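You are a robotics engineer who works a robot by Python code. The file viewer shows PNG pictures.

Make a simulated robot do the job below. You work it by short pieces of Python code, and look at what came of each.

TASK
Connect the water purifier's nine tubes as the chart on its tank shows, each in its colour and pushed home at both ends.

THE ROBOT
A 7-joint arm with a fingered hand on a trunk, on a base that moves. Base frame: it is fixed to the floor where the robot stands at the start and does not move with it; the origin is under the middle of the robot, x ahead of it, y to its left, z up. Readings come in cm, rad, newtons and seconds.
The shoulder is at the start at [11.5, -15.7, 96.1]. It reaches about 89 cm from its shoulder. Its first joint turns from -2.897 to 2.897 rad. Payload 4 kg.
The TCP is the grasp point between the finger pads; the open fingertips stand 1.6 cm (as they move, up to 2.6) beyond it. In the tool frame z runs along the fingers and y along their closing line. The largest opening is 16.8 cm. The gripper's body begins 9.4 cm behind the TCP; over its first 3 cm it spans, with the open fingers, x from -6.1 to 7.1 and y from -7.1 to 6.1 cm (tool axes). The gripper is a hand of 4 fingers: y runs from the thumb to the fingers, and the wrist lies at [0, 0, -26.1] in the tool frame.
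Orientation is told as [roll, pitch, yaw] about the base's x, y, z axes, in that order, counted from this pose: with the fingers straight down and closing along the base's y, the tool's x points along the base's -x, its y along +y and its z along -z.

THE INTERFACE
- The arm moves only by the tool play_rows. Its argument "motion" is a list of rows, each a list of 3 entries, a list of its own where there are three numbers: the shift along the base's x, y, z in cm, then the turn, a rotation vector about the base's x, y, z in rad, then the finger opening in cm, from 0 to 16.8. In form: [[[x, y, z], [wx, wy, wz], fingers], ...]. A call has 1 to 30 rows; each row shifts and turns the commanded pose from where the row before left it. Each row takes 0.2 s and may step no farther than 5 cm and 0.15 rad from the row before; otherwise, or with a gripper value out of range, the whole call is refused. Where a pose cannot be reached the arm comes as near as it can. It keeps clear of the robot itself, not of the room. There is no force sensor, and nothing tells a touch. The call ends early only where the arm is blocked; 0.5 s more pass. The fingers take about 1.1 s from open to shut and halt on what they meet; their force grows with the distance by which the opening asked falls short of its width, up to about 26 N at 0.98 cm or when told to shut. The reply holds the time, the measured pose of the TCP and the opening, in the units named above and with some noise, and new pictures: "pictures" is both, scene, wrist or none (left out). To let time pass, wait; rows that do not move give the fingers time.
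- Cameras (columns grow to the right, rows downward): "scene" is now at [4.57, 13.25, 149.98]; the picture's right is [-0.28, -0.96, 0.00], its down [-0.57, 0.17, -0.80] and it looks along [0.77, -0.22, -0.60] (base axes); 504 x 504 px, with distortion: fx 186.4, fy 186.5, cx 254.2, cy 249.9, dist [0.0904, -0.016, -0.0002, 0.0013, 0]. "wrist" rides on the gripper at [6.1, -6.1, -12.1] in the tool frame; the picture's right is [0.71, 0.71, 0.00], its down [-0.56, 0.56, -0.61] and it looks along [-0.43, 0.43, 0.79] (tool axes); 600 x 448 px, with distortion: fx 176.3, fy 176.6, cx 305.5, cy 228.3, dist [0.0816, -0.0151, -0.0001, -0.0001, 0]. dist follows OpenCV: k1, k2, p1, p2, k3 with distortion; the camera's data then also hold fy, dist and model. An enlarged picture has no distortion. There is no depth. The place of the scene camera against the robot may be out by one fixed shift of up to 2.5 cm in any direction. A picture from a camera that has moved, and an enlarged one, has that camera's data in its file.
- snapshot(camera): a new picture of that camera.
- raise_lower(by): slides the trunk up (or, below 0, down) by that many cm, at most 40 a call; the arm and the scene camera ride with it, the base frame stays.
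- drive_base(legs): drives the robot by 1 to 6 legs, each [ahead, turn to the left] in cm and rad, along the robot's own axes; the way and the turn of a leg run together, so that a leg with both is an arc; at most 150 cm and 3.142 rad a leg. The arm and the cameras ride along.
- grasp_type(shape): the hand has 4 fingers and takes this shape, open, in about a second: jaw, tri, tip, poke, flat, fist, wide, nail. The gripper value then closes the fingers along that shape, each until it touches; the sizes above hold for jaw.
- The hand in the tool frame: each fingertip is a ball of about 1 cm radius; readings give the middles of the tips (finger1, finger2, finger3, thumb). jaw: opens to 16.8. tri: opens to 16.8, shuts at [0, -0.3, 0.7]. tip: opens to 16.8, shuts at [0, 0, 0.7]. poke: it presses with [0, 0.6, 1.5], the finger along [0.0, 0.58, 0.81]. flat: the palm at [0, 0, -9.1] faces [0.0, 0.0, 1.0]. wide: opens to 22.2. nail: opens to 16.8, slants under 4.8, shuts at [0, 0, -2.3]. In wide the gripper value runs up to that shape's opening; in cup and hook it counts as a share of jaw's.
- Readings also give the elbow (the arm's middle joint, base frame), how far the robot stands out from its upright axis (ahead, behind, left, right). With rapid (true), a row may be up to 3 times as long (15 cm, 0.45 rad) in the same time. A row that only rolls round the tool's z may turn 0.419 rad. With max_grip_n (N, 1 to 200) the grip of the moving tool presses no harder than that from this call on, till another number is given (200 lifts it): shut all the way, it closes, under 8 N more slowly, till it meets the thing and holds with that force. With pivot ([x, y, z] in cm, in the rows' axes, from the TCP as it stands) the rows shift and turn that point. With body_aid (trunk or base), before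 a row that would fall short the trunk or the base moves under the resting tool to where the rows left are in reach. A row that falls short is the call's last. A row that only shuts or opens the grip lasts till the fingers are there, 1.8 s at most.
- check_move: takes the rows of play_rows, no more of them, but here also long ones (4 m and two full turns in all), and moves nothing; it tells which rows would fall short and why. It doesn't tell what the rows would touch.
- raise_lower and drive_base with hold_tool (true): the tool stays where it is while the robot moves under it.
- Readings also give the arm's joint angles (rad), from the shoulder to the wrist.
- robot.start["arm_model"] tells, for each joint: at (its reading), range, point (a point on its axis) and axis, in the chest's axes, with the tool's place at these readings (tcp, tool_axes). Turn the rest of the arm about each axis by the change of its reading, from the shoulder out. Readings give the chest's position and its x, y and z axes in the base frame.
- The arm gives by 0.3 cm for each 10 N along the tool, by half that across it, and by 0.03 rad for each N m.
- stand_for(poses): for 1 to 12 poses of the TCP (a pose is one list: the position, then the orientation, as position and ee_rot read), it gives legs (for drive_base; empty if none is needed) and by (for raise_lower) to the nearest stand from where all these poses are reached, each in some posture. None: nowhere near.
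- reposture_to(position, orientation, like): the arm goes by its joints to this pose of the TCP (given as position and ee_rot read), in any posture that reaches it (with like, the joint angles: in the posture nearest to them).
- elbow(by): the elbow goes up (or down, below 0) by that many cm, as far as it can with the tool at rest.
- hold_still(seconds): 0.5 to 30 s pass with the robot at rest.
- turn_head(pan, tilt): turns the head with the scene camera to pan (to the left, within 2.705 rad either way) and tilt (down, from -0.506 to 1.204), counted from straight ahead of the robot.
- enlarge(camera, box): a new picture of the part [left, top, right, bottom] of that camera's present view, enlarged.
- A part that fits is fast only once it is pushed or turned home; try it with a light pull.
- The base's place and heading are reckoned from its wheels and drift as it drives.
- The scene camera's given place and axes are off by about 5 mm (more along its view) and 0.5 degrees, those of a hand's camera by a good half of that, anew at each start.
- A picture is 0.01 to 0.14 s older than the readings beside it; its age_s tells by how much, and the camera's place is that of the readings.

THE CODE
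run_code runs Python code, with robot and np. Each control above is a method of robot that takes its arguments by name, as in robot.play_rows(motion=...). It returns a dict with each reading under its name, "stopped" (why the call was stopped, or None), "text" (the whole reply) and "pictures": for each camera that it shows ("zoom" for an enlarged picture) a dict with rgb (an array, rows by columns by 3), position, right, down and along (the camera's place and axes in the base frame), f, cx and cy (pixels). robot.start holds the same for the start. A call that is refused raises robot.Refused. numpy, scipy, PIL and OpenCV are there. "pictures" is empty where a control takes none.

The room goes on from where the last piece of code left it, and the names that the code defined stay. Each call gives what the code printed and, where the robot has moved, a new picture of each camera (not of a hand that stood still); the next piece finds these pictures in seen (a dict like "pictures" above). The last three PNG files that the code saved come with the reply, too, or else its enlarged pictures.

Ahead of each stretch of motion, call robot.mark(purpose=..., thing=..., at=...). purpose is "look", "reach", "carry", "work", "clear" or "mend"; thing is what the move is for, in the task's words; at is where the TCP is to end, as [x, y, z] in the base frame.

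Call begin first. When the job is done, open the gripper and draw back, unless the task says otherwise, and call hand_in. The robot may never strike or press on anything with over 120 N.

Request:
begin()

```text
The code runs in /workdir/runs/start0.
t: 0.0
position: [29.4, -11.69, 98.8]
ee_rot: [0.0, 0.0, 0.0]
gripper_width: 16.78
shape: jaw
fingertips: [[9.29, -0.05, 0.69], [-0.01, 9.3, 0.71], [-9.3, 0.03, 0.72], [0.0, -9.24, 0.67]]
joint angles: [1.232, -1.456, -0.534, 2.354, 0.0, 1.319, -1.349]
elbow: [1.39, -18.0, 128.62]
trunk travel left (down, up): [-52.5, 6.5]
robot x, y, heading: [0.28, -0.17, -0.003]
stands out: [39.9, 25.5, 26.7, 26.7]
chest position: [0.02, -0.02, 104.21]
chest axes: [[1.0, 0.0, 0.0], [0.0, 1.0, 0.0], [0.0, 0.0, 1.0]]
head pan, tilt: [-0.281, 0.641]
at 0 s; pictures: scene, wrist
```

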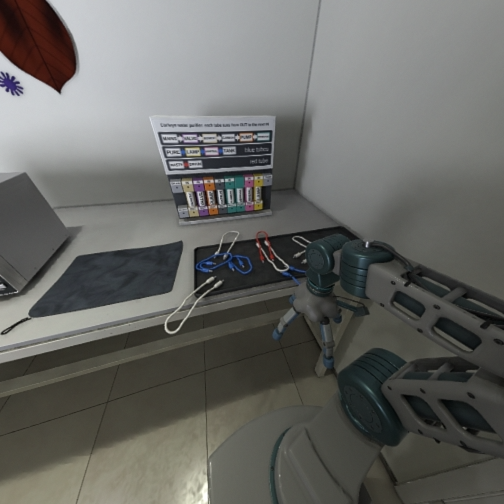

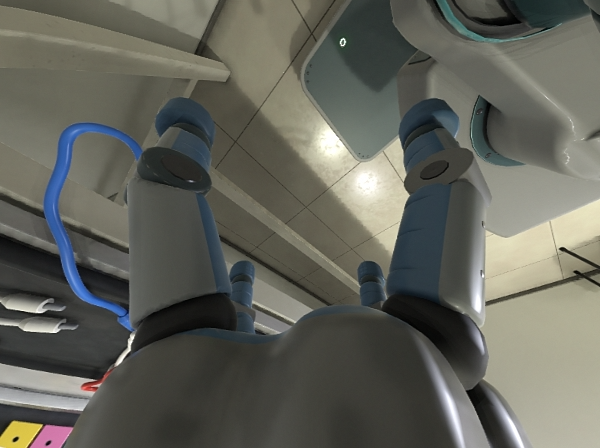

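```python
from PIL import Image
import json
print(robot.start.keys())
for k,v in robot.start.items():
    if k!='pictures': print(k, v)
def save(p,name):
    Image.fromarray(p['rgb']).save(name)
r=robot.enlarge(camera='scene',box=[145,105,285,235]); z1=r['pictures']['zoom']; save(z1,'a.png'); print({k:v for k,v in z1.items() if k!='rgb'}, z1['rgb'].shape)
r=robot.enlarge(camera='scene',box=[155,210,355,350]); z2=r['pictures']['zoom']; save(z2,'b.png')
print(r['text'])
```

```text
dict_keys(['stopped', 'text', 't', 'position', 'ee_rot', 'gripper_width', 'shape', 'fingertips', 'joint angles', 'elbow', 'trunk travel left (down, up)', 'robot x, y, heading', 'stands out', 'chest position', 'chest axes', 'head pan, tilt', 'pictures', 'arm_model'])
stopped None
text t: 0.0
position: [29.4, -11.69, 98.8]
ee_rot: [0.0, 0.0, 0.0]
gripper_width: 16.78
shape: jaw
fingertips: [[9.29, -0.05, 0.69], [-0.01, 9.3, 0.71], [-9.3, 0.03, 0.72], [0.0, -9.24, 0.67]]
joint angles: [1.232, -1.456, -0.534, 2.354, 0.0, 1.319, -1.349]
elbow: [1.39, -18.0, 128.62]
trunk travel left (down, up): [-52.5, 6.5]
robot x, y, heading: [0.28, -0.17, -0.003]
stands out: [39.9, 25.5, 26.7, 26.7]
chest position: [0.02, -0.02, 104.21]
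chest axes: [[1.0, 0.0, 0.0], [0.0, 1.0, 0.0], [0.0, 0.0, 1.0]]
head pan, tilt: [-0.281, 0.641]
t 0.0
position [29.4, -11.69, 98.8]
ee_rot [0.0, 0.0, 0.0]
gripper_width 16.78
shape jaw
fingertips [[9.29, -0.05, 0.69], [-0.01, 9.3, 0.71], [-9.3, 0.03, 0.72], [0.0, -9.24, 0.67]]
joint angles [1.232, -1.456, -0.534, 2.354, 0.0, 1.319, -1.349]
elbow [1.39, -18.0, 128.62]
trunk travel left (down, up) [-52.5, 6.5]
robot x, y, heading [0.28, -0.17, -0.003]
stands out [39.9, 25.5, 26.7, 26.7]
chest position [0.02, -0.02, 104.21]
chest axes [[1.0, 0.0, 0.0], [0.0, 1.0, 0.0], [0.0, 0.0, 1.0]]
head pan, tilt [-0.281, 0.641]
arm_model {'at': [1.2329, -1.45473, -0.5339, 2.35532, -0.00017, 1.32017, -1.34879], 'range': [[-2.86234, 2.86234], [-2.35619, 2.35619], [-1.46608, 2.05949], [0.03491, 2.56563], [-1.46608, 1.46608], [-2.00713, 2.00713], [-3.00197, 3.00197]], 'point': [[6.0, 0.0, -15.97], [11.5, -15.66, -7.97], [11.5, -15.66, 0.01], [1.5, -17.91, 24.41], [22.36, -13.21, 22.65], [29.44, -11.61, 20.79], [29.44, -11.61, 13.79]], 'axis': [[0.0, 0.0, -1.0], [0.0, 0.0, -1.0], [-0.22, 0.9755, 0.0], [-0.22, 0.9755, 0.0], [-0.2419, -0.0546, -0.9688], [-0.2202, 0.9755, 0.0], [0.0, 0.0, -1.0]], 'slides': [False, False, False, False, False, False, False], 'tcp': [29.44, -11.61, -5.28], 'tool_axes': [[-1.0, 0.0, 0.0], [0.0, 1.0, 0.0], [0.0, 0.0, -1.0]]}
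{'position': array([  4.57,  13.25, 149.98]), 'right': array([-0.2767, -0.961 ,  0.    ]), 'down': array([-0.5747,  0.1655, -0.8015]), 'along': array([ 0.7702, -0.2218, -0.598 ]), 'f': 685.0, 'cx': 391.1, 'cy': 532.5, 'age_s': 0.024} (504, 504, 3)
2.58 times; it has an f, cx and cy of its own
at 0 s; pictures: a.png, b.png
```

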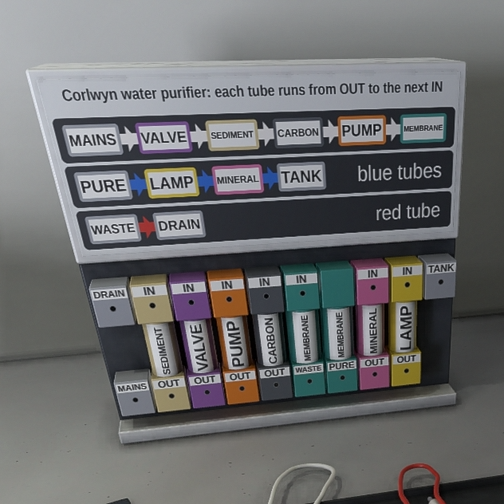

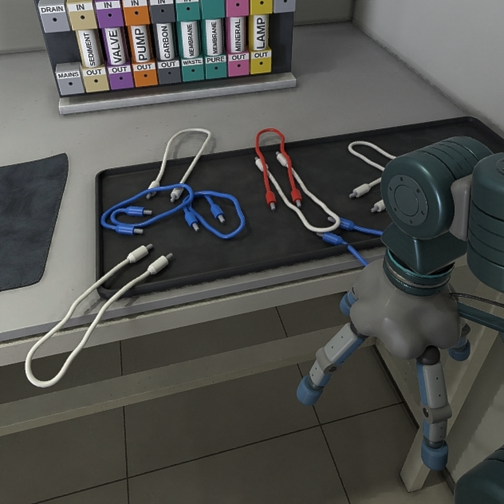

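```python
def zoom(box,name,cam='scene',up=2):
    r=robot.enlarge(camera=cam,box=box); z=r['pictures']['zoom']
    im=Image.fromarray(z['rgb']); 
    if up!=1: im=im.resize((im.width*up,im.height*up),Image.BICUBIC)
    im.save(name); return z
zA=zoom([165,165,280,230],'a.png')
zB=zoom([185,222,269,306],'b.png')
zC=zoom([245,222,329,306],'c.png')
for z in (zA,zB,zC): print(z['rgb'].shape,z['f'],z['cx'],z['cy'])
print({k:v for k,v in robot.start['pictures']['wrist'].items() if k!='rgb'})
print({k:v for k,v in robot.start['pictures']['scene'].items() if k!='rgb'})
```

```text
(504, 504, 3) 828.6 389.5 480.3
(504, 504, 3) 1126.0 414.1 167.9
(504, 504, 3) 1126.0 57.4 167.9
{'position': array([ 23.32, -17.72, 110.81]), 'right': array([-0.7065,  0.7077, -0.001 ]), 'down': array([0.558 , 0.5578, 0.6144]), 'along': array([ 0.4354,  0.4336, -0.789 ]), 'f': 176.3, 'cx': 305.5, 'cy': 228.3, 'fy': 176.6, 'dist': array([ 0.0816, -0.0151, -0.0001, -0.0001,  0.    ]), 'model': 'radial', 'age_s': 0.036}
{'position': array([  4.57,  13.25, 149.98]), 'right': array([-0.2767, -0.961 ,  0.    ]), 'down': array([-0.5747,  0.1655, -0.8015]), 'along': array([ 0.7702, -0.2218, -0.598 ]), 'f': 186.4, 'cx': 254.2, 'cy': 249.9, 'fy': 186.5, 'dist': array([ 0.0904, -0.016 , -0.0002,  0.0013,  0.    ]), 'model': 'radial', 'age_s': 0.024}
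at 0 s; pictures: a.png, b.png, c.png
```

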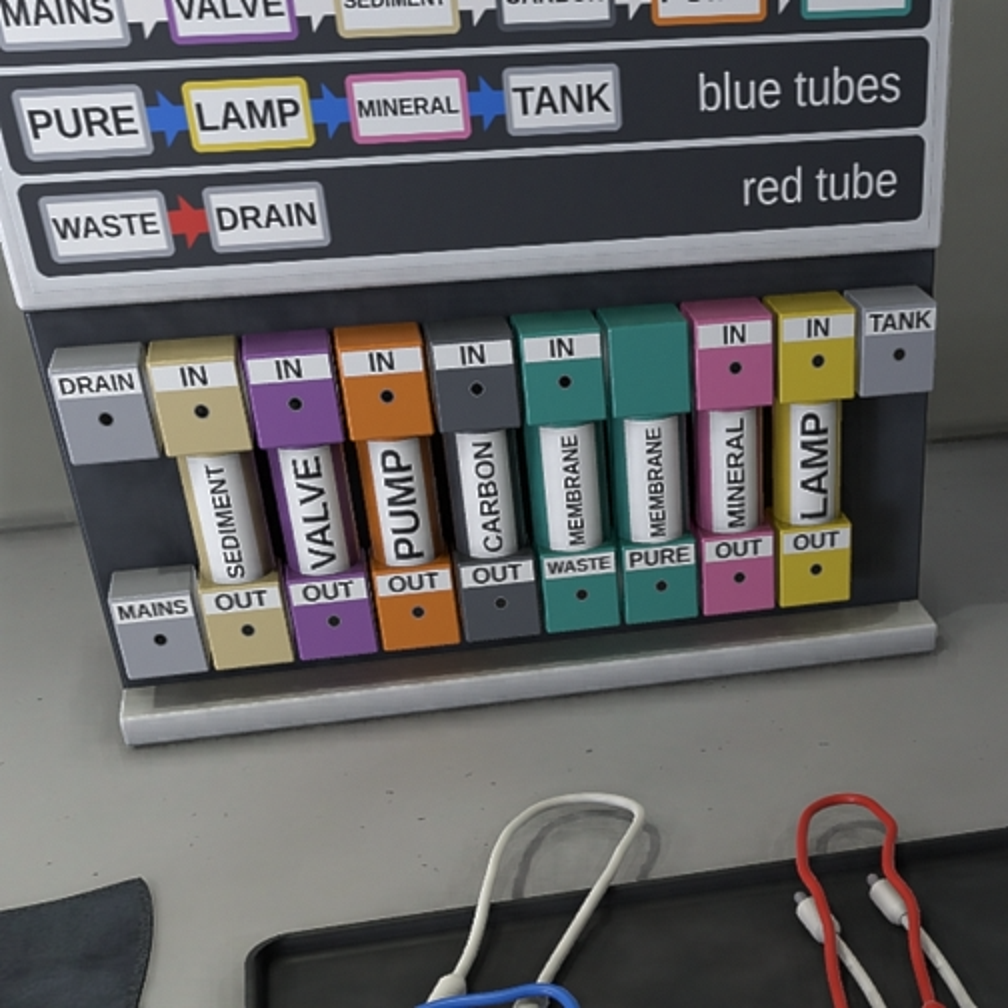

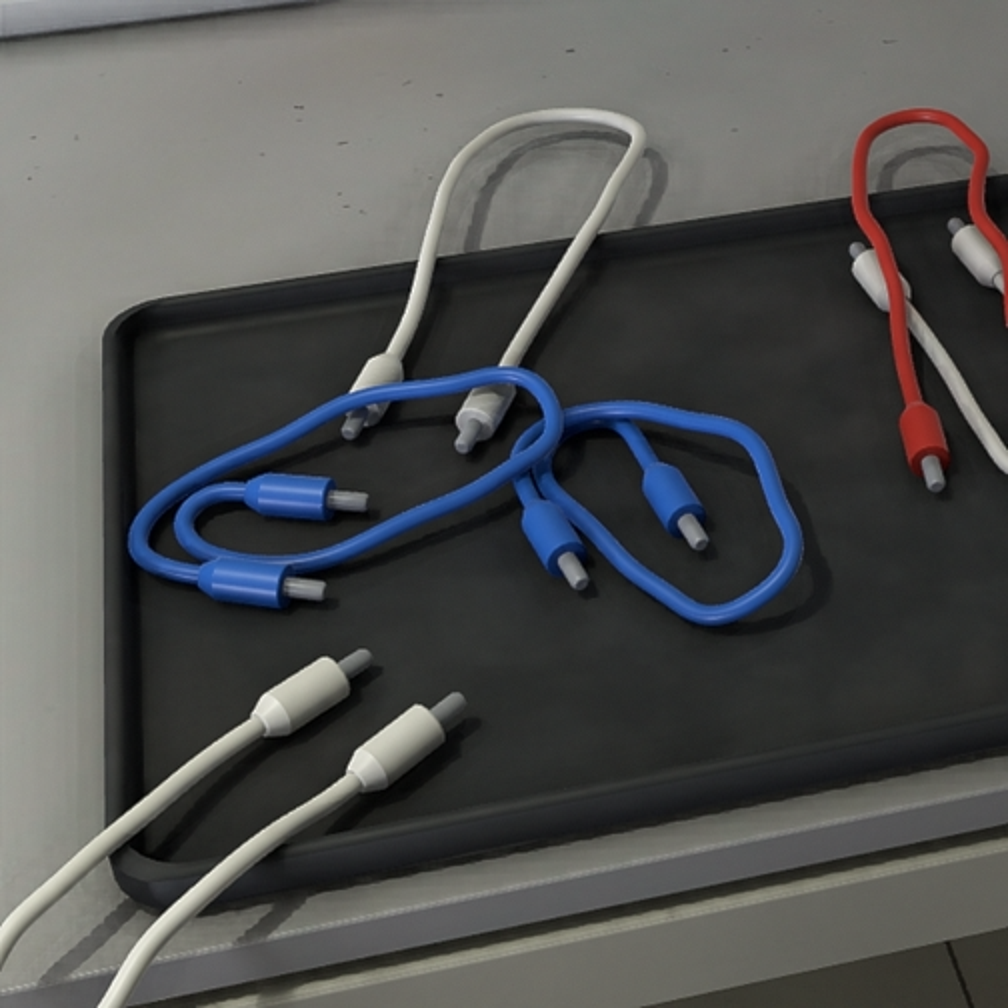

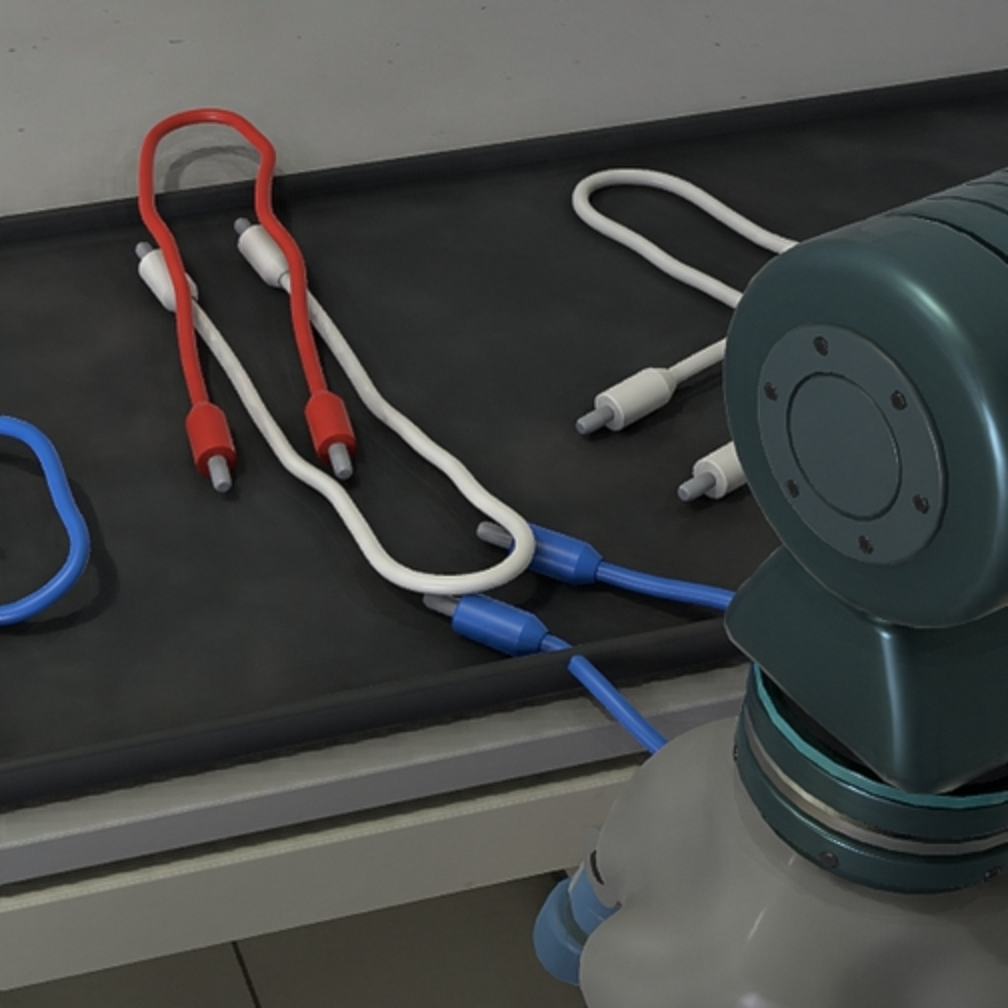

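```python
import cv2
w0=robot.start['pictures']['wrist']; s0=robot.start['pictures']['scene']
zW=zoom([0,260,188,448],'a.png',cam='wrist')
print(zW['rgb'].shape,{k:v for k,v in zW.items() if k!='rgb'})
zD=zoom([290,215,374,299],'b.png')
zE=zoom([0,140,300,440],'c.png')
```

```text
(447, 600, 3) {'position': array([ 23.32, -17.72, 110.81]), 'right': array([-0.7065,  0.7077, -0.001 ]), 'down': array([0.558 , 0.5578, 0.6144]), 'along': array([ 0.4354,  0.4336, -0.789 ]), 'f': 456.8, 'cx': 733.2, 'cy': -74.0, 'age_s': 0.036}
at 0 s; pictures: a.png, b.png, c.png
```

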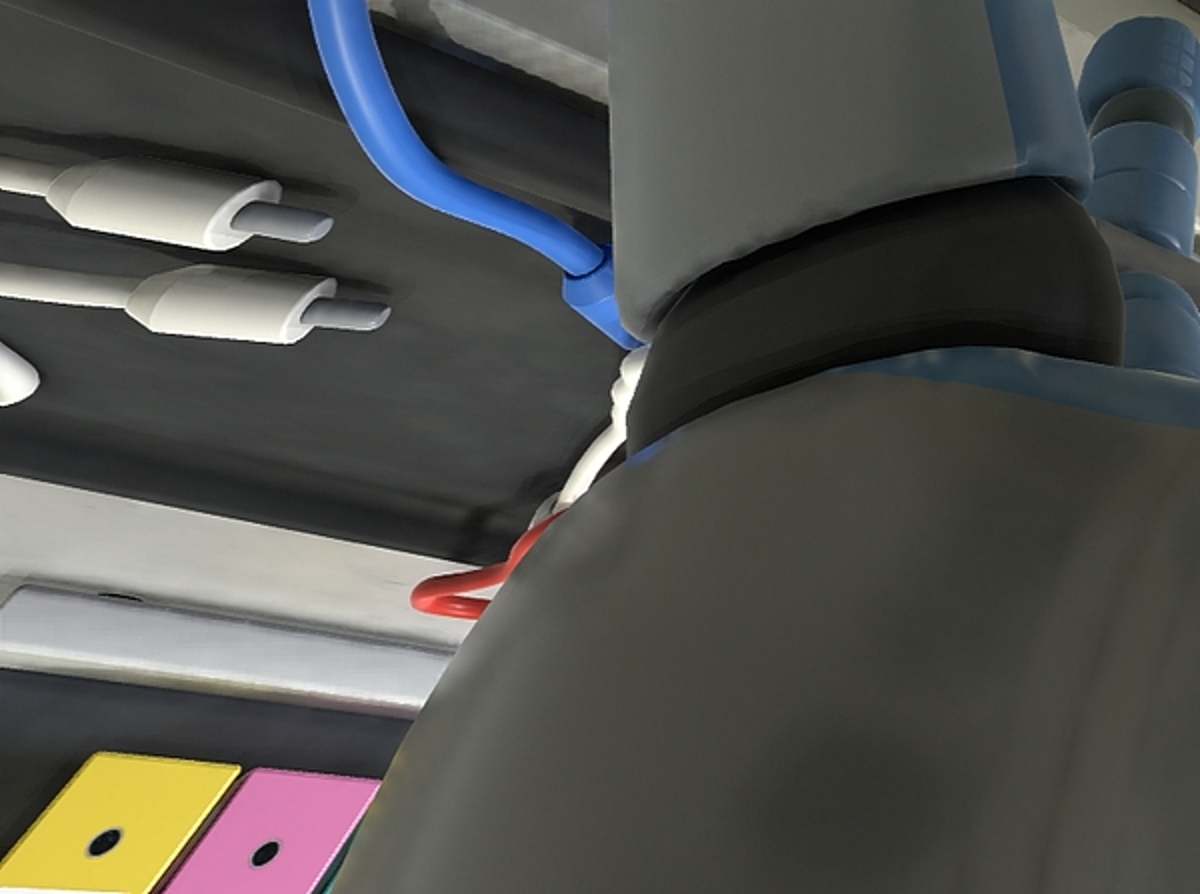

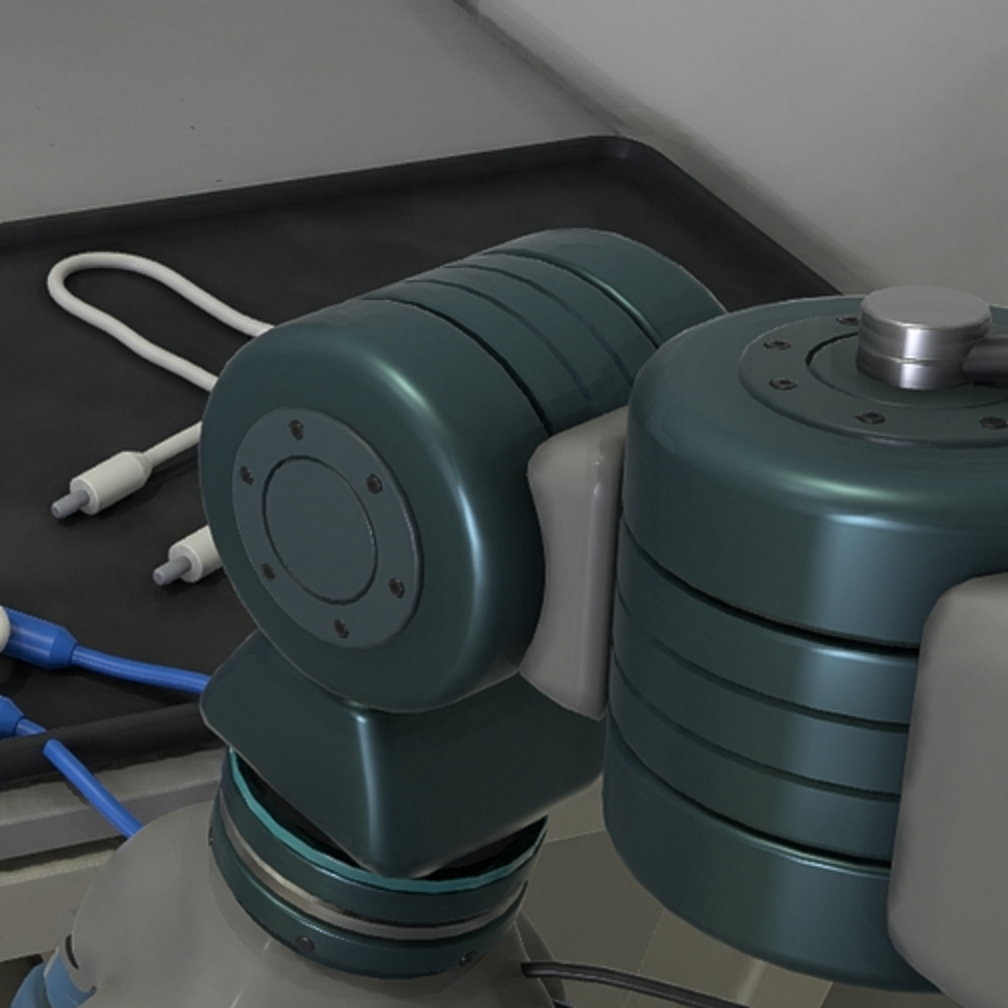

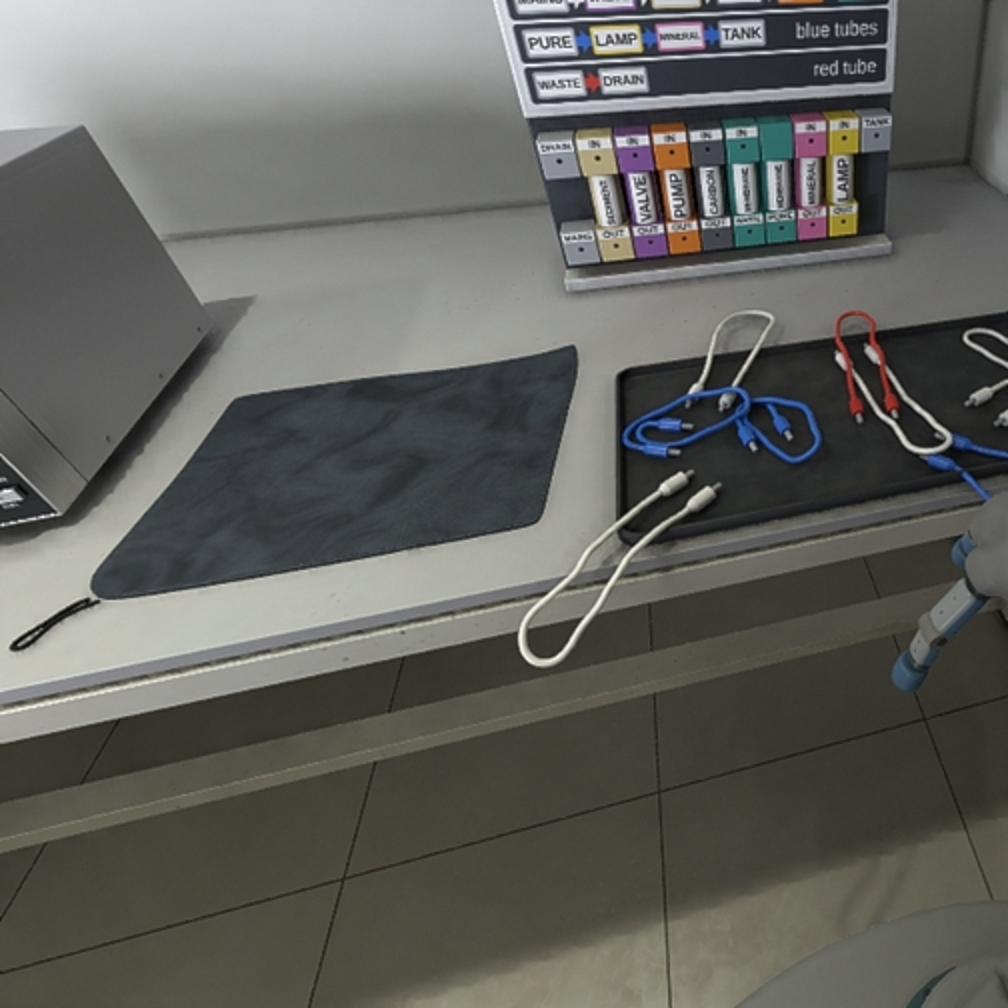

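```python
def ray(p,u,v,up=1):
    # u,v in pixel coords of (possibly upscaled) picture
    if up!=1: u=(u+0.5)/up-0.5; v=(v+0.5)/up-0.5
    if 'dist' in p and p.get('dist') is not None:
        K=np.array([[p['f'],0,p['cx']],[0,p.get('fy',p['f']),p['cy']],[0,0,1]])
        x,y=cv2.undistortPointsIter(np.array([[[u,v]]],float),K,np.array(p['dist'],float),None,None,(3,100,1e-9))[0,0]
    else:
        x=(u-p['cx'])/p['f']; y=(v-p['cy'])/p['f']
    d=x*np.array(p['right'])+y*np.array(p['down'])+np.array(p['along'])
    return np.array(p['position'],float), d/np.linalg.norm(d)
def tri(rays):
    A=np.zeros((3,3));b=np.zeros(3)
    for o,d in rays:
        M=np.eye(3)-np.outer(d,d);A+=M;b+=M@o
    X=np.linalg.solve(A,b)
    return X,[round(float(np.linalg.norm(np.cross(X-o,d))),2) for o,d in rays]
def onz(r,z):
    o,d=r; return o+d*(z-o[2])/d[2]
def proj(p,X,up=1):
    X=np.asarray(X,float)-np.array(p['position']); z=X@np.array(p['along']); x=X@np.array(p['right'])/z; y=X@np.array(p['down'])/z
    if 'dist' in p and p.get('dist') is not None:
        k1,k2,p1,p2,k3=p['dist']; r2=x*x+y*y; s=1+k1*r2+k2*r2*r2+k3*r2**3
        x,y=x*s+2*p1*x*y+p2*(r2+2*x*x), y*s+p1*(r2+2*y*y)+2*p2*x*y
    u=p['cx']+p['f']*x; v=p['cy']+p.get('fy',p['f'])*y
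    return np.array([(u+0.5)*up-0.5,(v+0.5)*up-0.5]).T
np.set_printoptions(precision=2,suppress=True,linewidth=150)
print(tri([ray(zW,105,842,2),ray(zA,815,569,2)]))
print(tri([ray(zW,265,852,2),ray(zA,739,577,2)]))
print(tri([ray(zW,383,315,2),ray(zD,57,510,2)]))
print(tri([ray(zW,323,227,2),ray(zD,158,577,2)]))
print(tri([ray(zW,130,300,2),ray(zD,150,460,2)]))
```

```text
(array([102.73, -17.91, 105.82]), [0.59, 0.59])
(array([102.91, -12.74, 105.81]), [0.55, 0.55])
(array([ 60.36, -20.45,  99.26]), [0.29, 0.29])
(array([ 56.03, -22.21,  99.28]), [0.32, 0.32])
(array([ 61.3 , -24.59,  99.97]), [0.38, 0.38])
at 0 s; pictures: none, as the robot has not moved
```

```python
Bpx=[(160,639),(247,630),(333,621),(417,612),(500,603),(581,594),(661,586),(739,577),(815,569)]
Tpx={0:(105,419),1:(201,411),2:(294,404),3:(386,396),4:(475,389),5:(564,381),7:(735,367),8:(818,361),9:(898,354)}
B=np.array([onz(ray(zA,*p,2),105.8) for p in Bpx]);print(B, np.linalg.norm(np.diff(B,axis=0),axis=1))
dirv=(B[-1]-B[0]);dirv/=np.linalg.norm(dirv); n=np.array([-dirv[1],dirv[0],0]);print(dirv,n)
def onplane(r,P,n):
    o,d=r; return o+d*((P-o)@n)/(d@n)
for k,p in Tpx.items(): print(k,onplane(ray(zA,*p,2),B[0],n))
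print('base',[onz(ray(zA,*p,2),98) for p in [(122,745),(936,648)]])
print('tray',[onz(ray(zB,*p,2),99.5) for p in [(110,310),(110,900),(1000,740)]], onz(ray(zD,630,140,2),99.5))
print('table edge',[onz(ray(zE,*p,2),98) for p in [(0,690),(500,590),(950,505)]])
print('table back',[onz(ray(zE,*p,2),98) for p in [(170,238),(540,200),(970,163)]])
pl={'W1a':(zB,(368,657),(262,720)),'W1b':(zB,(458,703),(358,775)),'B1a':(zB,(366,501),(245,493)),'B1b':(zB,(324,590),(200,576)),
'B2a':(zB,(580,582),(532,503)),'B2b':(zB,(699,543),(655,465)),'W2a':(zB,(350,432),(395,355)),'W2b':(zB,(463,445),(505,368)),
'Ra':(zC,(222,484),(200,402)),'Rb':(zC,(343,472),(320,392)),'W3a':(zC,(141,247),(190,303)),'W3b':(zC,(241,223),(287,280)),
'B3a':(zC,(480,531),(600,572)),'B3b':(zC,(425,599),(545,642)),'W4a':(zC,(583,425),(673,377))}
for k,(z,a,b) in pl.items():
    A=onz(ray(z,*a,2),99.3);Bb=onz(ray(z,*b,2),99.3);print(k,A,Bb,np.linalg.norm(A-Bb).round(2),np.degrees(np.arctan2(*(A-Bb)[1::-1])).round(0))
```

```text
[[103.01  23.77 105.8 ]
 [102.84  18.69 105.8 ]
 [102.68  13.57 105.8 ]
 [102.55   8.47 105.8 ]
 [102.44   3.32 105.8 ]
 [102.36  -1.81 105.8 ]
 [102.15  -6.96 105.8 ]
 [102.11 -12.11 105.8 ]
 [101.97 -17.21 105.8 ]] [5.08 5.12 5.11 5.15 5.13 5.15 5.16 5.1 ]
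[-0.03 -1.    0.  ] [ 1.   -0.03  0.  ]
0 [103.01  23.84 119.11]
1 [102.88  18.71 119.12]
2 [102.75  13.64 119.09]
3 [102.62   8.49 119.13]
4 [102.49   3.42 119.12]
5 [102.36  -1.77 119.16]
7 [102.1  -12.07 119.18]
8 [101.97 -17.22 119.14]
9 [101.84 -22.29 119.17]
base [array([105.15,  27.78,  98.  ]), array([103.82, -26.77,  98.  ])]
tray [array([78.77, 20.36, 99.5 ]), array([49.74, 21.23, 99.5 ]), array([48.55, -4.8 , 99.5 ])] [ 76.85 -56.16  99.5 ]
table edge [array([49.65, 69.65, 98.  ]), array([48.61, 32.  , 98.  ]), array([ 46.73, -12.05,  98.  ])]
table back [array([146.11,  98.02,  98.  ]), array([146.6,  34. ,  98. ]), array([142.72, -60.64,  98.  ])]
W1a [57.59 13.13 99.3 ] [55.76 16.58 99.3 ] 3.9 -62.0
W1b [54.81 10.7  99.3 ] [52.69 14.01 99.3 ] 3.93 -57.0
B1a [65.16 12.3  99.3 ] [66.74 16.26 99.3 ] 4.26 -112.0
B1b [61.08 14.15 99.3 ] [62.89 18.   99.3 ] 4.26 -115.0
B2a [59.14  6.03 99.3 ] [63.48  6.86 99.3 ] 4.42 -169.0
B2b [59.92  1.83 99.3 ] [64.29  2.37 99.3 ] 4.41 -173.0
W2a [69.08 12.41 99.3 ] [73.19 10.29 99.3 ] 4.62 153.0
W2b [67.25  8.65 99.3 ] [71.27  6.48 99.3 ] 4.57 152.0
Ra [60.61 -6.73 99.3 ] [65.17 -7.39 99.3 ] 4.61 172.0
Rb [ 60.06 -10.98  99.3 ] [ 64.52 -11.77  99.3 ] 4.53 170.0
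W3a [75.26 -8.17 99.3 ] [71.1 -8.9 99.3] 4.22 10.0
W3b [ 75.79 -12.54  99.3 ] [ 71.52 -12.99  99.3 ] 4.29 6.0
B3a [ 55.89 -14.33  99.3 ] [ 52.92 -17.32  99.3 ] 4.22 45.0
B3b [ 53.32 -11.28  99.3 ] [ 50.42 -14.19  99.3 ] 4.11 45.0
W4a [ 60.12 -20.15  99.3 ] [ 61.77 -24.55  99.3 ] 4.7 111.0
at 0 s; pictures: none, as the robot has not moved
```

```python
import time
def plen(z,pts,h=99.3):
    P=np.array([onz(ray(z,*p,2),h) for p in pts]); return np.linalg.norm(np.diff(P,axis=0),axis=1).sum().round(1),P
print('W2',plen(zB,[(395,355),(415,310),(432,225),(455,165),(500,128),(560,114),(615,120),(640,137),(620,180),(570,260),(505,368)],100)[0])
print('R',plen(zC,[(200,402),(185,330),(175,265),(150,210),(150,150),(175,120),(215,115),(250,130),(268,160),(265,215),(295,265),(300,330),(320,392)],100)[0])
print('W3',plen(zC,[(190,303),(230,365),(290,460),(335,490),(380,565),(430,585),(490,578),(525,545),(510,515),(450,465),(375,400),(287,280)])[0])
print('B1',plen(zB,[(245,493),(205,495),(183,520),(200,550),(260,568),(340,555),(440,510),(520,465),(553,425),(540,385),(505,375),(440,385),(350,400),(260,445),(170,495),(138,540),(155,568),(200,576)],100)[0])
print('B2',plen(zB,[(532,503),(520,460),(540,430),(600,410),(670,415),(740,430),(775,490),(793,540),(770,590),(715,615),(670,598),(600,535),(548,480),(545,450),(580,425),(620,425),(655,465)],99.8)[0])
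print('W1',plen(zE,[(660,492),(600,540),(570,578),(535,610),(522,635),(530,660),(550,663),(570,645),(600,605),(630,552),(688,507)],99.3))
z=zoom([262,280,372,390],'a.png')
z=zoom([140,105,285,250],'b.png'); zF=z
```

```text
W2 39.7
R 41.6
W3 39.1
B1 41.2
B2 38.8
W1 (np.float64(42.2), array([[55.67, 16.81, 99.3 ],
       [50.88, 22.87, 99.3 ],
       [47.11, 25.54, 99.3 ],
       [44.48, 28.39, 99.3 ],
       [42.24, 29.28, 99.3 ],
       [39.68, 28.48, 99.3 ],
       [38.96, 26.9 , 99.3 ],
       [40.17, 25.38, 99.3 ],
       [43.43, 22.94, 99.3 ],
       [48.61, 20.15, 99.3 ],
       [52.78, 14.24, 99.3 ]]))
at 0 s; pictures: a.png, b.png
```

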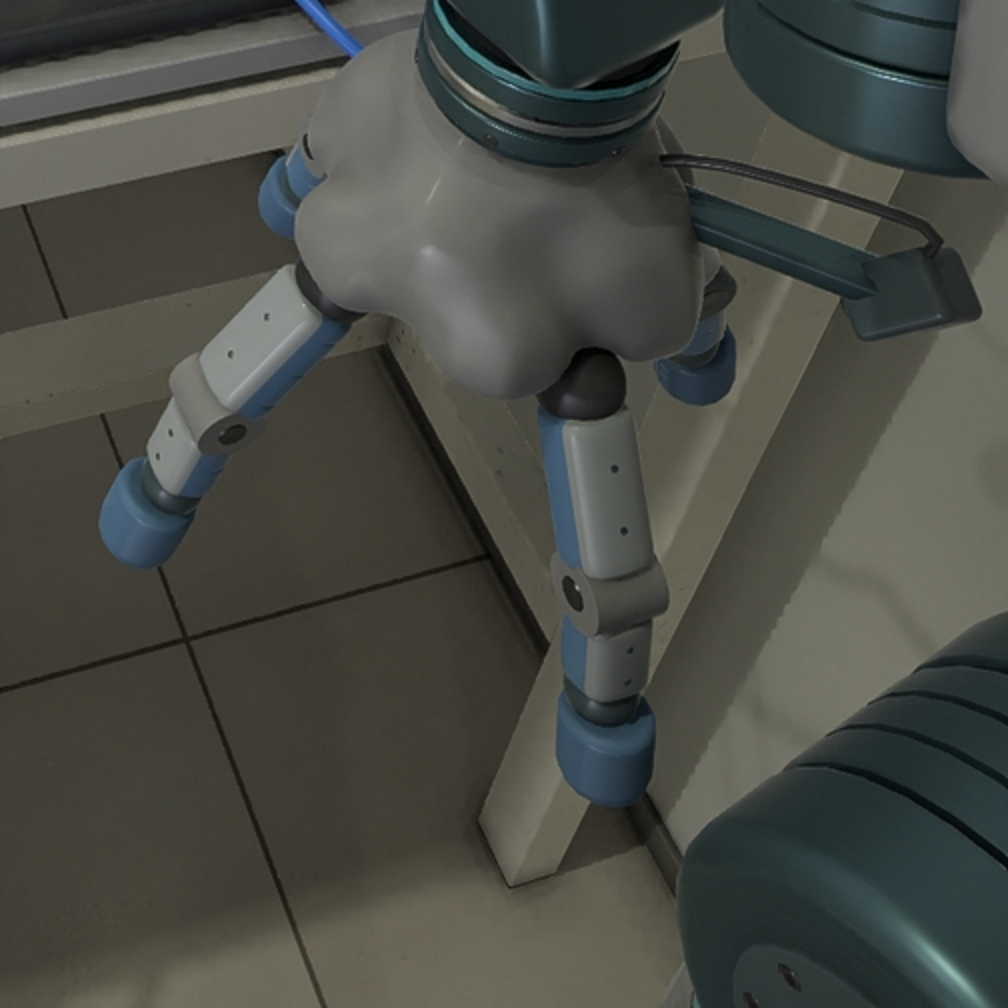

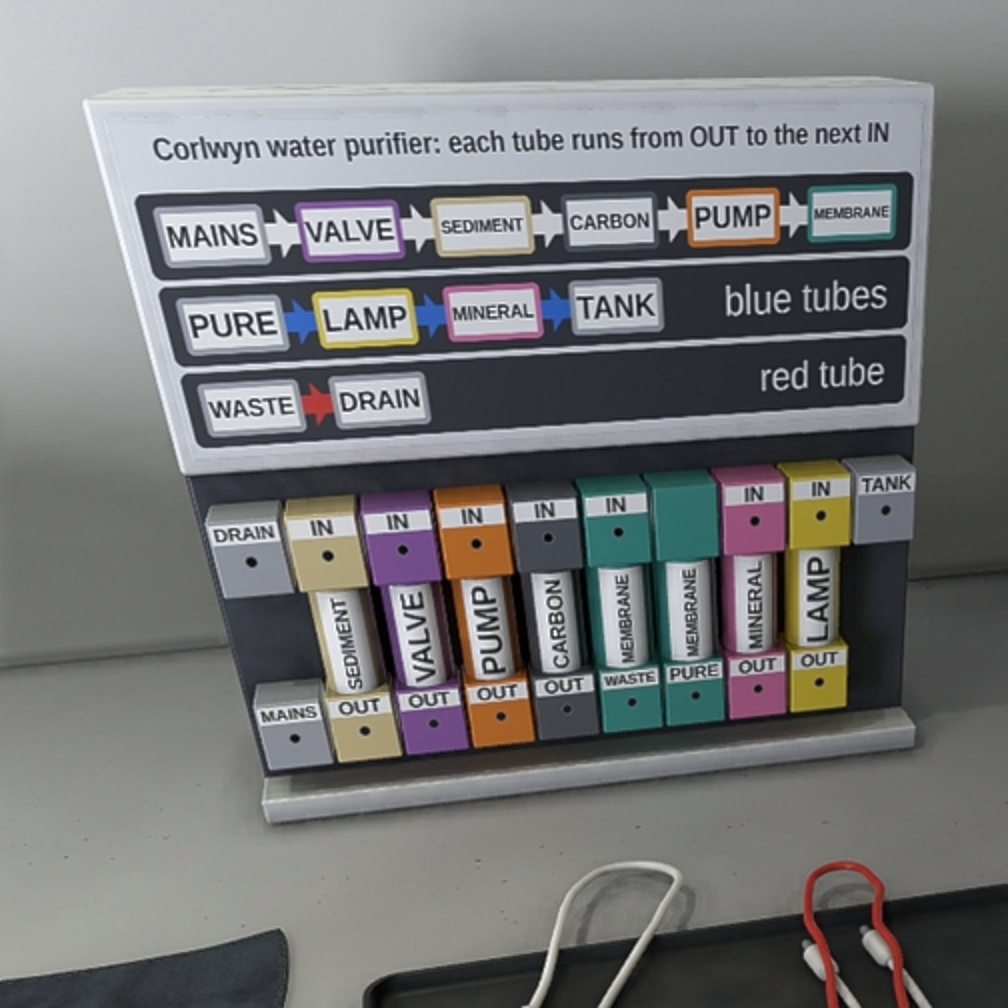

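```python
from scipy.spatial.transform import Rotation as Rot, Slerp
from scipy.optimize import least_squares
R0=np.diag([-1.,1,-1])
def eul2R(e): return Rot.from_euler('xyz',e).as_matrix()@R0
def R2eul(R): return Rot.from_matrix(R@R0.T).as_euler('xyz')
def rv(v): return Rot.from_rotvec(v).as_matrix()
def nrm(v): v=np.asarray(v,float); return v/np.linalg.norm(v)
AM=robot.start['arm_model']; Q0=np.array(AM['at']); QR=np.array(AM['range']); AP=np.array(AM['point']); AA=np.array([nrm(a) for a in AM['axis']])
def fk(q,full=False):
    R=np.eye(3);t=np.zeros(3);pts=[]
    for i in range(7):
        pts.append(R@AP[i]+t)
        Ri=rv(AA[i]*(q[i]-Q0[i])); t=t+R@(AP[i]-Ri@AP[i]); R=R@Ri
    p=R@np.array(AM['tcp'])+t; Rt=R@np.array(AM['tool_axes']).T
    return (p,Rt,np.array(pts)) if full else (p,Rt)
def ik(p,R,chest,q0,hd=0.0,w=0.02):
    C=rv([0,0,hd]); pl=C.T@(np.array(p)-chest); Rl=C.T@R
    def f(q):
        a,b=fk(q); return np.r_[a-pl,20*Rot.from_matrix(b@Rl.T).as_rotvec(),w*(q-q0)]
    s=least_squares(f,np.clip(q0,QR[:,0]+.06,QR[:,1]-.06),bounds=(QR[:,0]+.05,QR[:,1]-.05))
    return s.x,np.linalg.norm(s.fun[:6])
S2=np.sqrt(.5)
def toolR(az,el,cam='top',roll=0):
    # hand points at azimuth az (deg), el deg below level; cam: which diagonal side the camera is on
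    az,el=np.radians([az,el]); a=np.array([np.cos(az),np.sin(az),0])
    z=a*np.cos(el)-np.array([0,0,np.sin(el)]); u=a*np.sin(el)+np.array([0,0,np.cos(el)]); l=np.cross(u,z)
    c={'top':u,'left':l,'right':-l,'bottom':-u}[cam]   # c=(x-y)/sqrt2
    d=np.cross(z,c)   # (x+y)/sqrt2
    R=np.c_[(c+d)*S2,(d-c)*S2,z]
    return rv(a*np.radians(roll))@R
print(toolR(0,90,'top'),np.linalg.det(toolR(0,25)))
def besti(p,R,chest,hd=0):
    out=[]
    for q1 in (1.2,0.3,-0.6,2.0):
        for q7 in (-2,0,2):
            az=np.arctan2(p[1]-R[1,2]*26+10,p[0]-R[0,2]*26-chest[0]-15)
            q,e=ik(p,R,chest,np.array([q1,-az-q1,0.2,1.6,0,0.5,q7]),hd)
            out.append((round(e,2),q))
    out.sort(key=lambda t:t[0]); return out[0]
for d in (0,8,15):
    ch=np.array([d,0,110.7]); print('d',d)
    for nm,p,az in [('W1',(55,15,101),-60),('B0',(100,24,107.5),0),('B8',(100,-17,107.5),0),('T0',(100,24,121),0),('W3',(72,-9,101),10),('B3',(53,-16,101),45),('W4',(61,-23,101),111),('B1',(66,15,101),-113),('R',(64,-7,101),172),('W2',(72,11,101),153)]:
        e,q=besti(np.array(p,float),toolR(az,25,'left'),ch); print(nm,e,q)
```

```text
[[ 0.71 -0.71  0.  ]
 [-0.71 -0.71  0.  ]
 [ 0.   -0.   -1.  ]] 1.0
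d 0
W1 0.0 [-0.65 -0.37  0.67  1.9   1.42  0.64  1.96]
B0 2.6 [-0.34 -0.    1.32  0.27  0.29  0.36  0.81]
B8 0.97 [ 0.26  0.    1.3   0.27 -0.24  0.41  0.78]
T0 4.85 [-0.34  0.01  1.12  0.27  0.27  0.47  0.77]
W3 0.0 [ 0.87 -0.8   0.39  2.17 -0.26 -0.52  0.55]
B3 0.0 [ 1.11 -0.2   0.48  2.25 -1.21  0.27 -0.45]
W4 13.68 [ 0.86 -0.11  0.86  1.26 -1.42  0.93 -0.43]
B1 13.14 [-0.76  0.17  0.9   1.19  1.42  0.83  1.89]
R 11.49 [ 0.12  0.    0.96  0.9   0.02  1.96 -2.36]
W2 16.06 [-0.17  0.04  1.07  0.58  0.71  1.96 -2.47]
d 8
W1 0.0 [-0.48 -0.84  0.59  2.11  1.42  0.88  2.17]
B0 0.0 [ 0.16 -0.76  1.13  0.57  0.57  0.32  0.87]
B8 0.0 [ 0.74 -0.61  0.87  1.05 -0.12  0.09  0.74]
T0 0.01 [-0.43  0.01  1.01  0.31  0.48  0.66  0.66]
W3 0.0 [ 0.85 -0.71  0.18  2.52 -0.35 -0.64  0.44]
B3 0.0 [ 1.14  0.01  0.36  2.52 -1.21  0.44 -0.68]
W4 11.43 [0.36 0.24 0.85 1.22 1.36 1.96 2.95]
B1 10.92 [-0.78  0.13  0.78  1.46  1.42  0.94  2.04]
R 7.46 [ 0.14  0.    0.85  1.17  0.    1.96 -2.36]
W2 12.43 [-0.26  0.16  0.95  0.88  0.73  1.96 -2.59]
d 15
W1 0.0 [-0.37 -1.22  0.56  2.17  1.42  1.11  2.3 ]
B0 0.0 [ 0.42 -1.17  0.96  0.9   0.68  0.22  0.98]
B8 0.0 [ 0.91 -0.81  0.65  1.44 -0.09 -0.08  0.74]
T0 0.0 [ 0.18 -0.9   0.76  0.77  0.72  0.47  0.75]
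W3 0.0 [ 1.32 -1.42  0.16  2.52 -0.09 -0.67  0.7 ]
B3 0.0 [ 1.67 -0.6   0.35  2.52 -1.2   0.36 -0.65]
W4 8.31 [0.42 0.28 0.79 1.41 1.27 1.96 2.95]
B1 8.29 [-0.05 -0.53  0.8   1.28 -0.9   1.96 -1.9 ]
R 4.0 [ 0.17 -0.01  0.77  1.39 -0.03  1.96 -2.34]
W2 9.53 [-0.37  0.31  0.86  1.12  0.75  1.96 -2.69]
at 0 s; pictures: none, as the robot has not moved
```

```python
ST={}
def upd(r):
    for k in ('position','ee_rot','gripper_width','fingertips','joint angles','robot x, y, heading','chest position','chest axes','elbow','shape','trunk travel left (down, up)','t'):
        if k in r: ST[k]=r[k]
    return r
upd(robot.start)
CMD={'p':np.array(ST['position'],float),'R':eul2R(ST['ee_rot']),'g':16.8}
def meas(): return np.array(ST['position'],float),eul2R(ST['ee_rot'])
def sync(): CMD['p'],CMD['R']=meas()
def status(r):
    print('t',r['t'],'stop',r['stopped'],'p',np.array(r['position']),'e',r['ee_rot'],'g',r['gripper_width'],'q',np.array(r['joint angles']),'chest',np.array(r['chest position']))
def mkrows(wps,step=4.0,rot=0.13,start=None):
    # wps: list of (p,R,g) ; None keeps the last. straight segments
    p,R,g=start if start else (CMD['p'].copy(),CMD['R'].copy(),CMD['g']); rows=[]
    for w in wps:
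        p1=p if w[0] is None else np.array(w[0],float); R1=R if w[1] is None else w[1]; g1=g if w[2] is None else w[2]
        st=w[3] if len(w)>3 else step
        dr=Rot.from_matrix(R1@R.T).as_rotvec()
        n=max(1,int(np.ceil(np.linalg.norm(p1-p)/st-1e-6)),int(np.ceil(np.linalg.norm(dr)/rot-1e-6)))
        for i in range(n): rows.append([[float(x) for x in (p1-p)/n],[float(x) for x in dr/n],float(g+(g1-g)*(i+1)/n)])
        p,R,g=p1,R1,g1
    return rows
def play(rows,pictures='none',quiet=False,**kw):
    r=None
    nch=int(np.ceil(len(rows)/30)); sz=int(np.ceil(len(rows)/nch))
    for i in range(0,len(rows),sz):
        ch=rows[i:i+sz]
        r=upd(robot.play_rows(motion=ch,pictures=pictures if i+sz>=len(rows) else 'none',**kw))
        for a,b,g in ch: CMD['p']=CMD['p']+a; CMD['R']=rv(b)@CMD['R']; CMD['g']=g
        if r['stopped']:
            print('STOPPED',r['text']); sync(); break
    if not quiet:
        status(r); p,R=meas(); print('   err',p-CMD['p'],Rot.from_matrix(R@CMD['R'].T).as_rotvec().round(3))
    return r
def go(wps,step=4.0,rot=0.13,**kw): return play(mkrows(wps,step,rot),**kw)
robot.mark(purpose='reach',thing='white tube',at=[40,2,120])
r=upd(robot.raise_lower(by=6.5)); status(r); sync()
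s1=robot.snapshot(camera='scene')['pictures']['scene']
r=go([((40,2,120),None,None)])
print(r['text'])
```

```text
t 1.4 stop None p [ 29.42 -11.64 105.26] e [0.0, 0.0, 0.0] g 16.78 q [ 1.22 -1.44 -0.54  2.36  0.    1.33 -1.35] chest [  0.13  -0.13 110.54]
t 3.1 stop None p [ 40.     2.07 119.9 ] e [0.0, 0.0, 0.0] g 16.78 q [ 0.76 -1.3  -0.2   1.57  0.    1.77 -1.02] chest [  0.14  -0.12 110.54]
   err [-0.    0.07 -0.1 ] [0. 0. 0.]
t: 3.1
position: [40.0, 2.07, 119.9]
ee_rot: [0.0, 0.0, 0.0]
gripper_width: 16.78
shape: jaw
fingertips: [[9.29, -0.05, 0.69], [-0.01, 9.3, 0.71], [-9.3, 0.03, 0.72], [0.0, -9.24, 0.67]]
joint angles: [0.756, -1.304, -0.201, 1.574, 0.0, 1.768, -1.023]
elbow: [16.84, -12.45, 136.85]
joints allow a turn about the tool's z of: [4.189, -1.92]
trunk travel left (down, up): [-59.0, 0.0]
robot x, y, heading: [0.28, -0.17, -0.003]
stands out: [50.5, 25.5, 26.7, 26.7]
chest position: [0.14, -0.12, 110.54]
chest axes: [[1.0, 0.0, -0.0001], [0.0, 1.0, 0.0], [0.0001, 0.0, 1.0]]
head pan, tilt: [-0.281, 0.641]
at 3 s; pictures: scene, wrist
```

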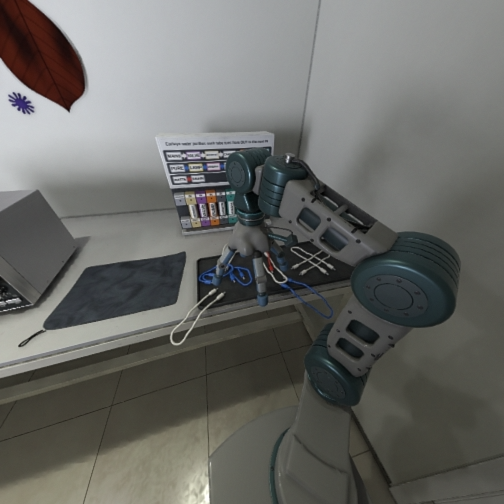

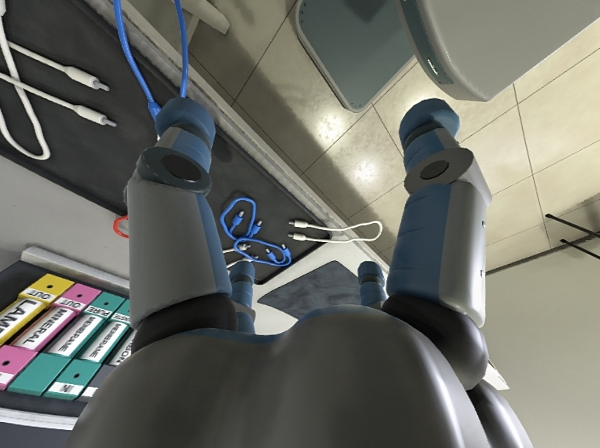

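```python
zG=zoom([275,230,345,300],'a.png')
w1=seen['wrist']; s2=seen['scene']
robot.mark(purpose='reach',thing='white tube',at=[40,2,120])
r=upd(robot.grasp_type(shape='tip')); print(r['fingertips'],r['gripper_width'])
z=zoom([200,200,320,320],'b.png')
```

```text
[[12.16, 0.05, -1.15], [-0.01, 9.3, 0.71], [-12.21, 0.02, -0.98], [0.0, -9.24, 0.67]] 16.78
at 4 s; pictures: scene, wrist, a.png, b.png
```

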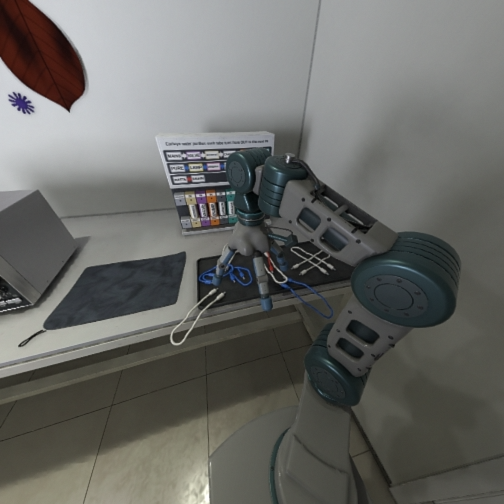

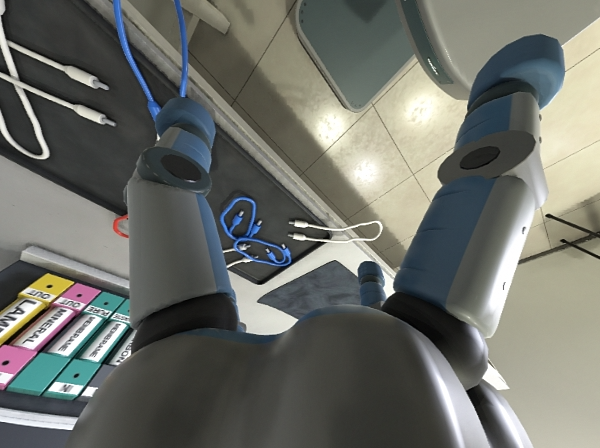

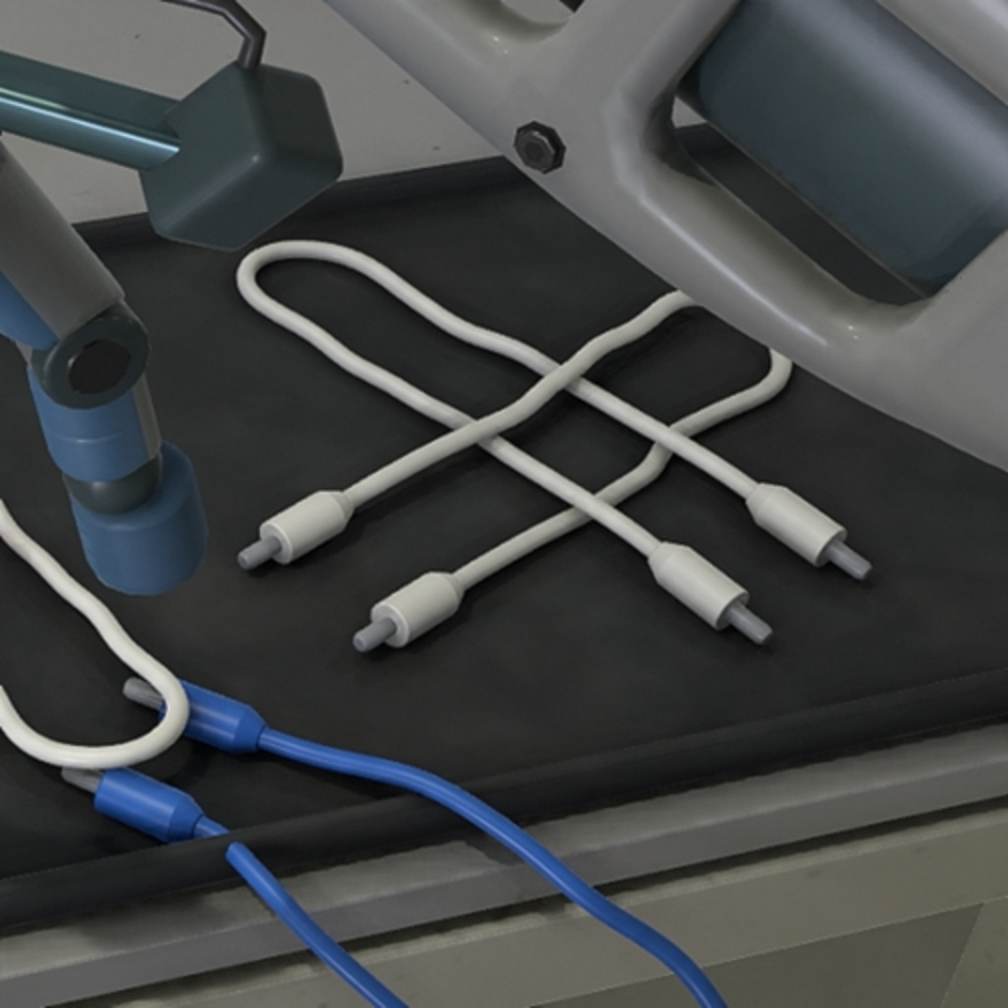

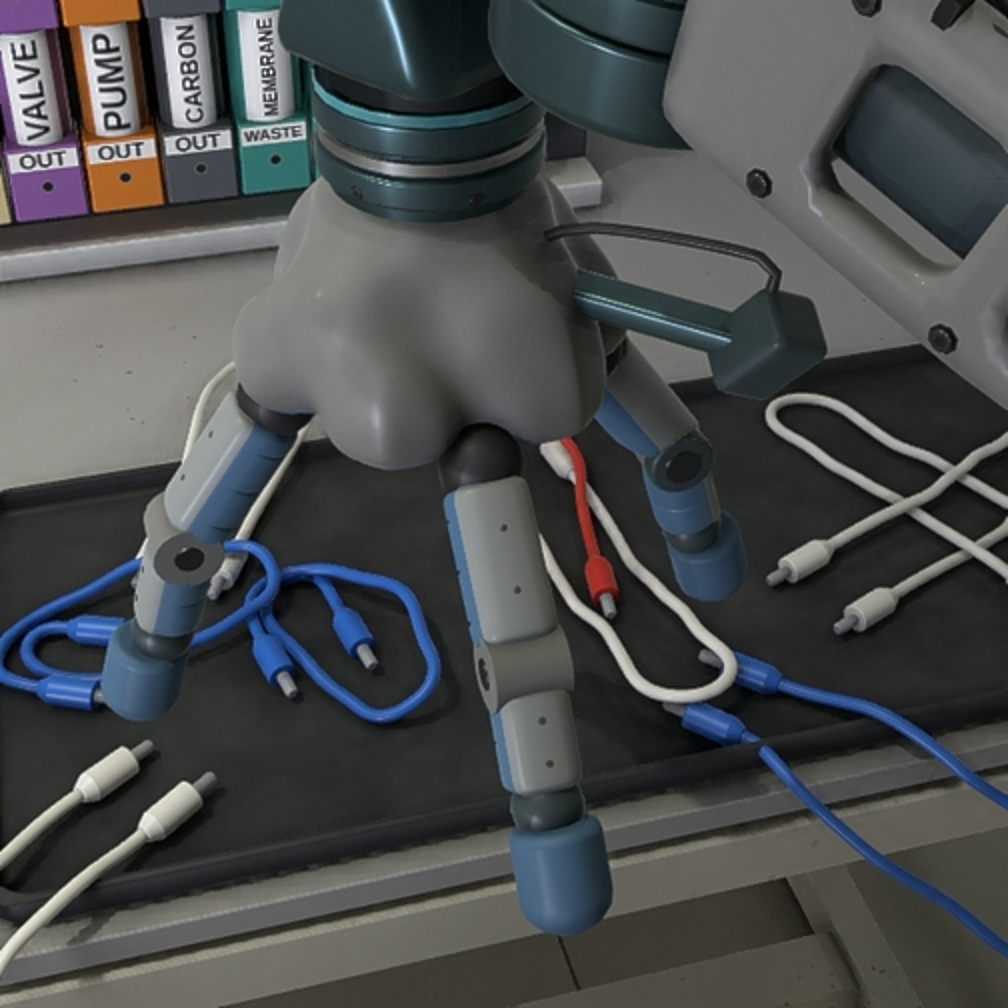

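```python
r=play([[[0,0,0],[0,0,0],3.0]]); print(r['fingertips'],r['gripper_width'])
z=zoom([200,200,320,320],'b.png')
```

```text
t 6.7 stop None p [ 40.01   2.08 119.89] e [0.0, 0.0, 0.0] g 3.0 q [ 0.76 -1.3  -0.2   1.57  0.    1.77 -1.02] chest [  0.14  -0.12 110.54]
   err [ 0.01  0.08 -0.11] [0. 0. 0.]
[[12.43, 0.04, -1.19], [0.05, 2.49, 0.64], [-12.35, 0.02, -1.27], [0.05, -2.39, 0.7]] 3.0
at 7 s; pictures: scene, wrist, b.png
```

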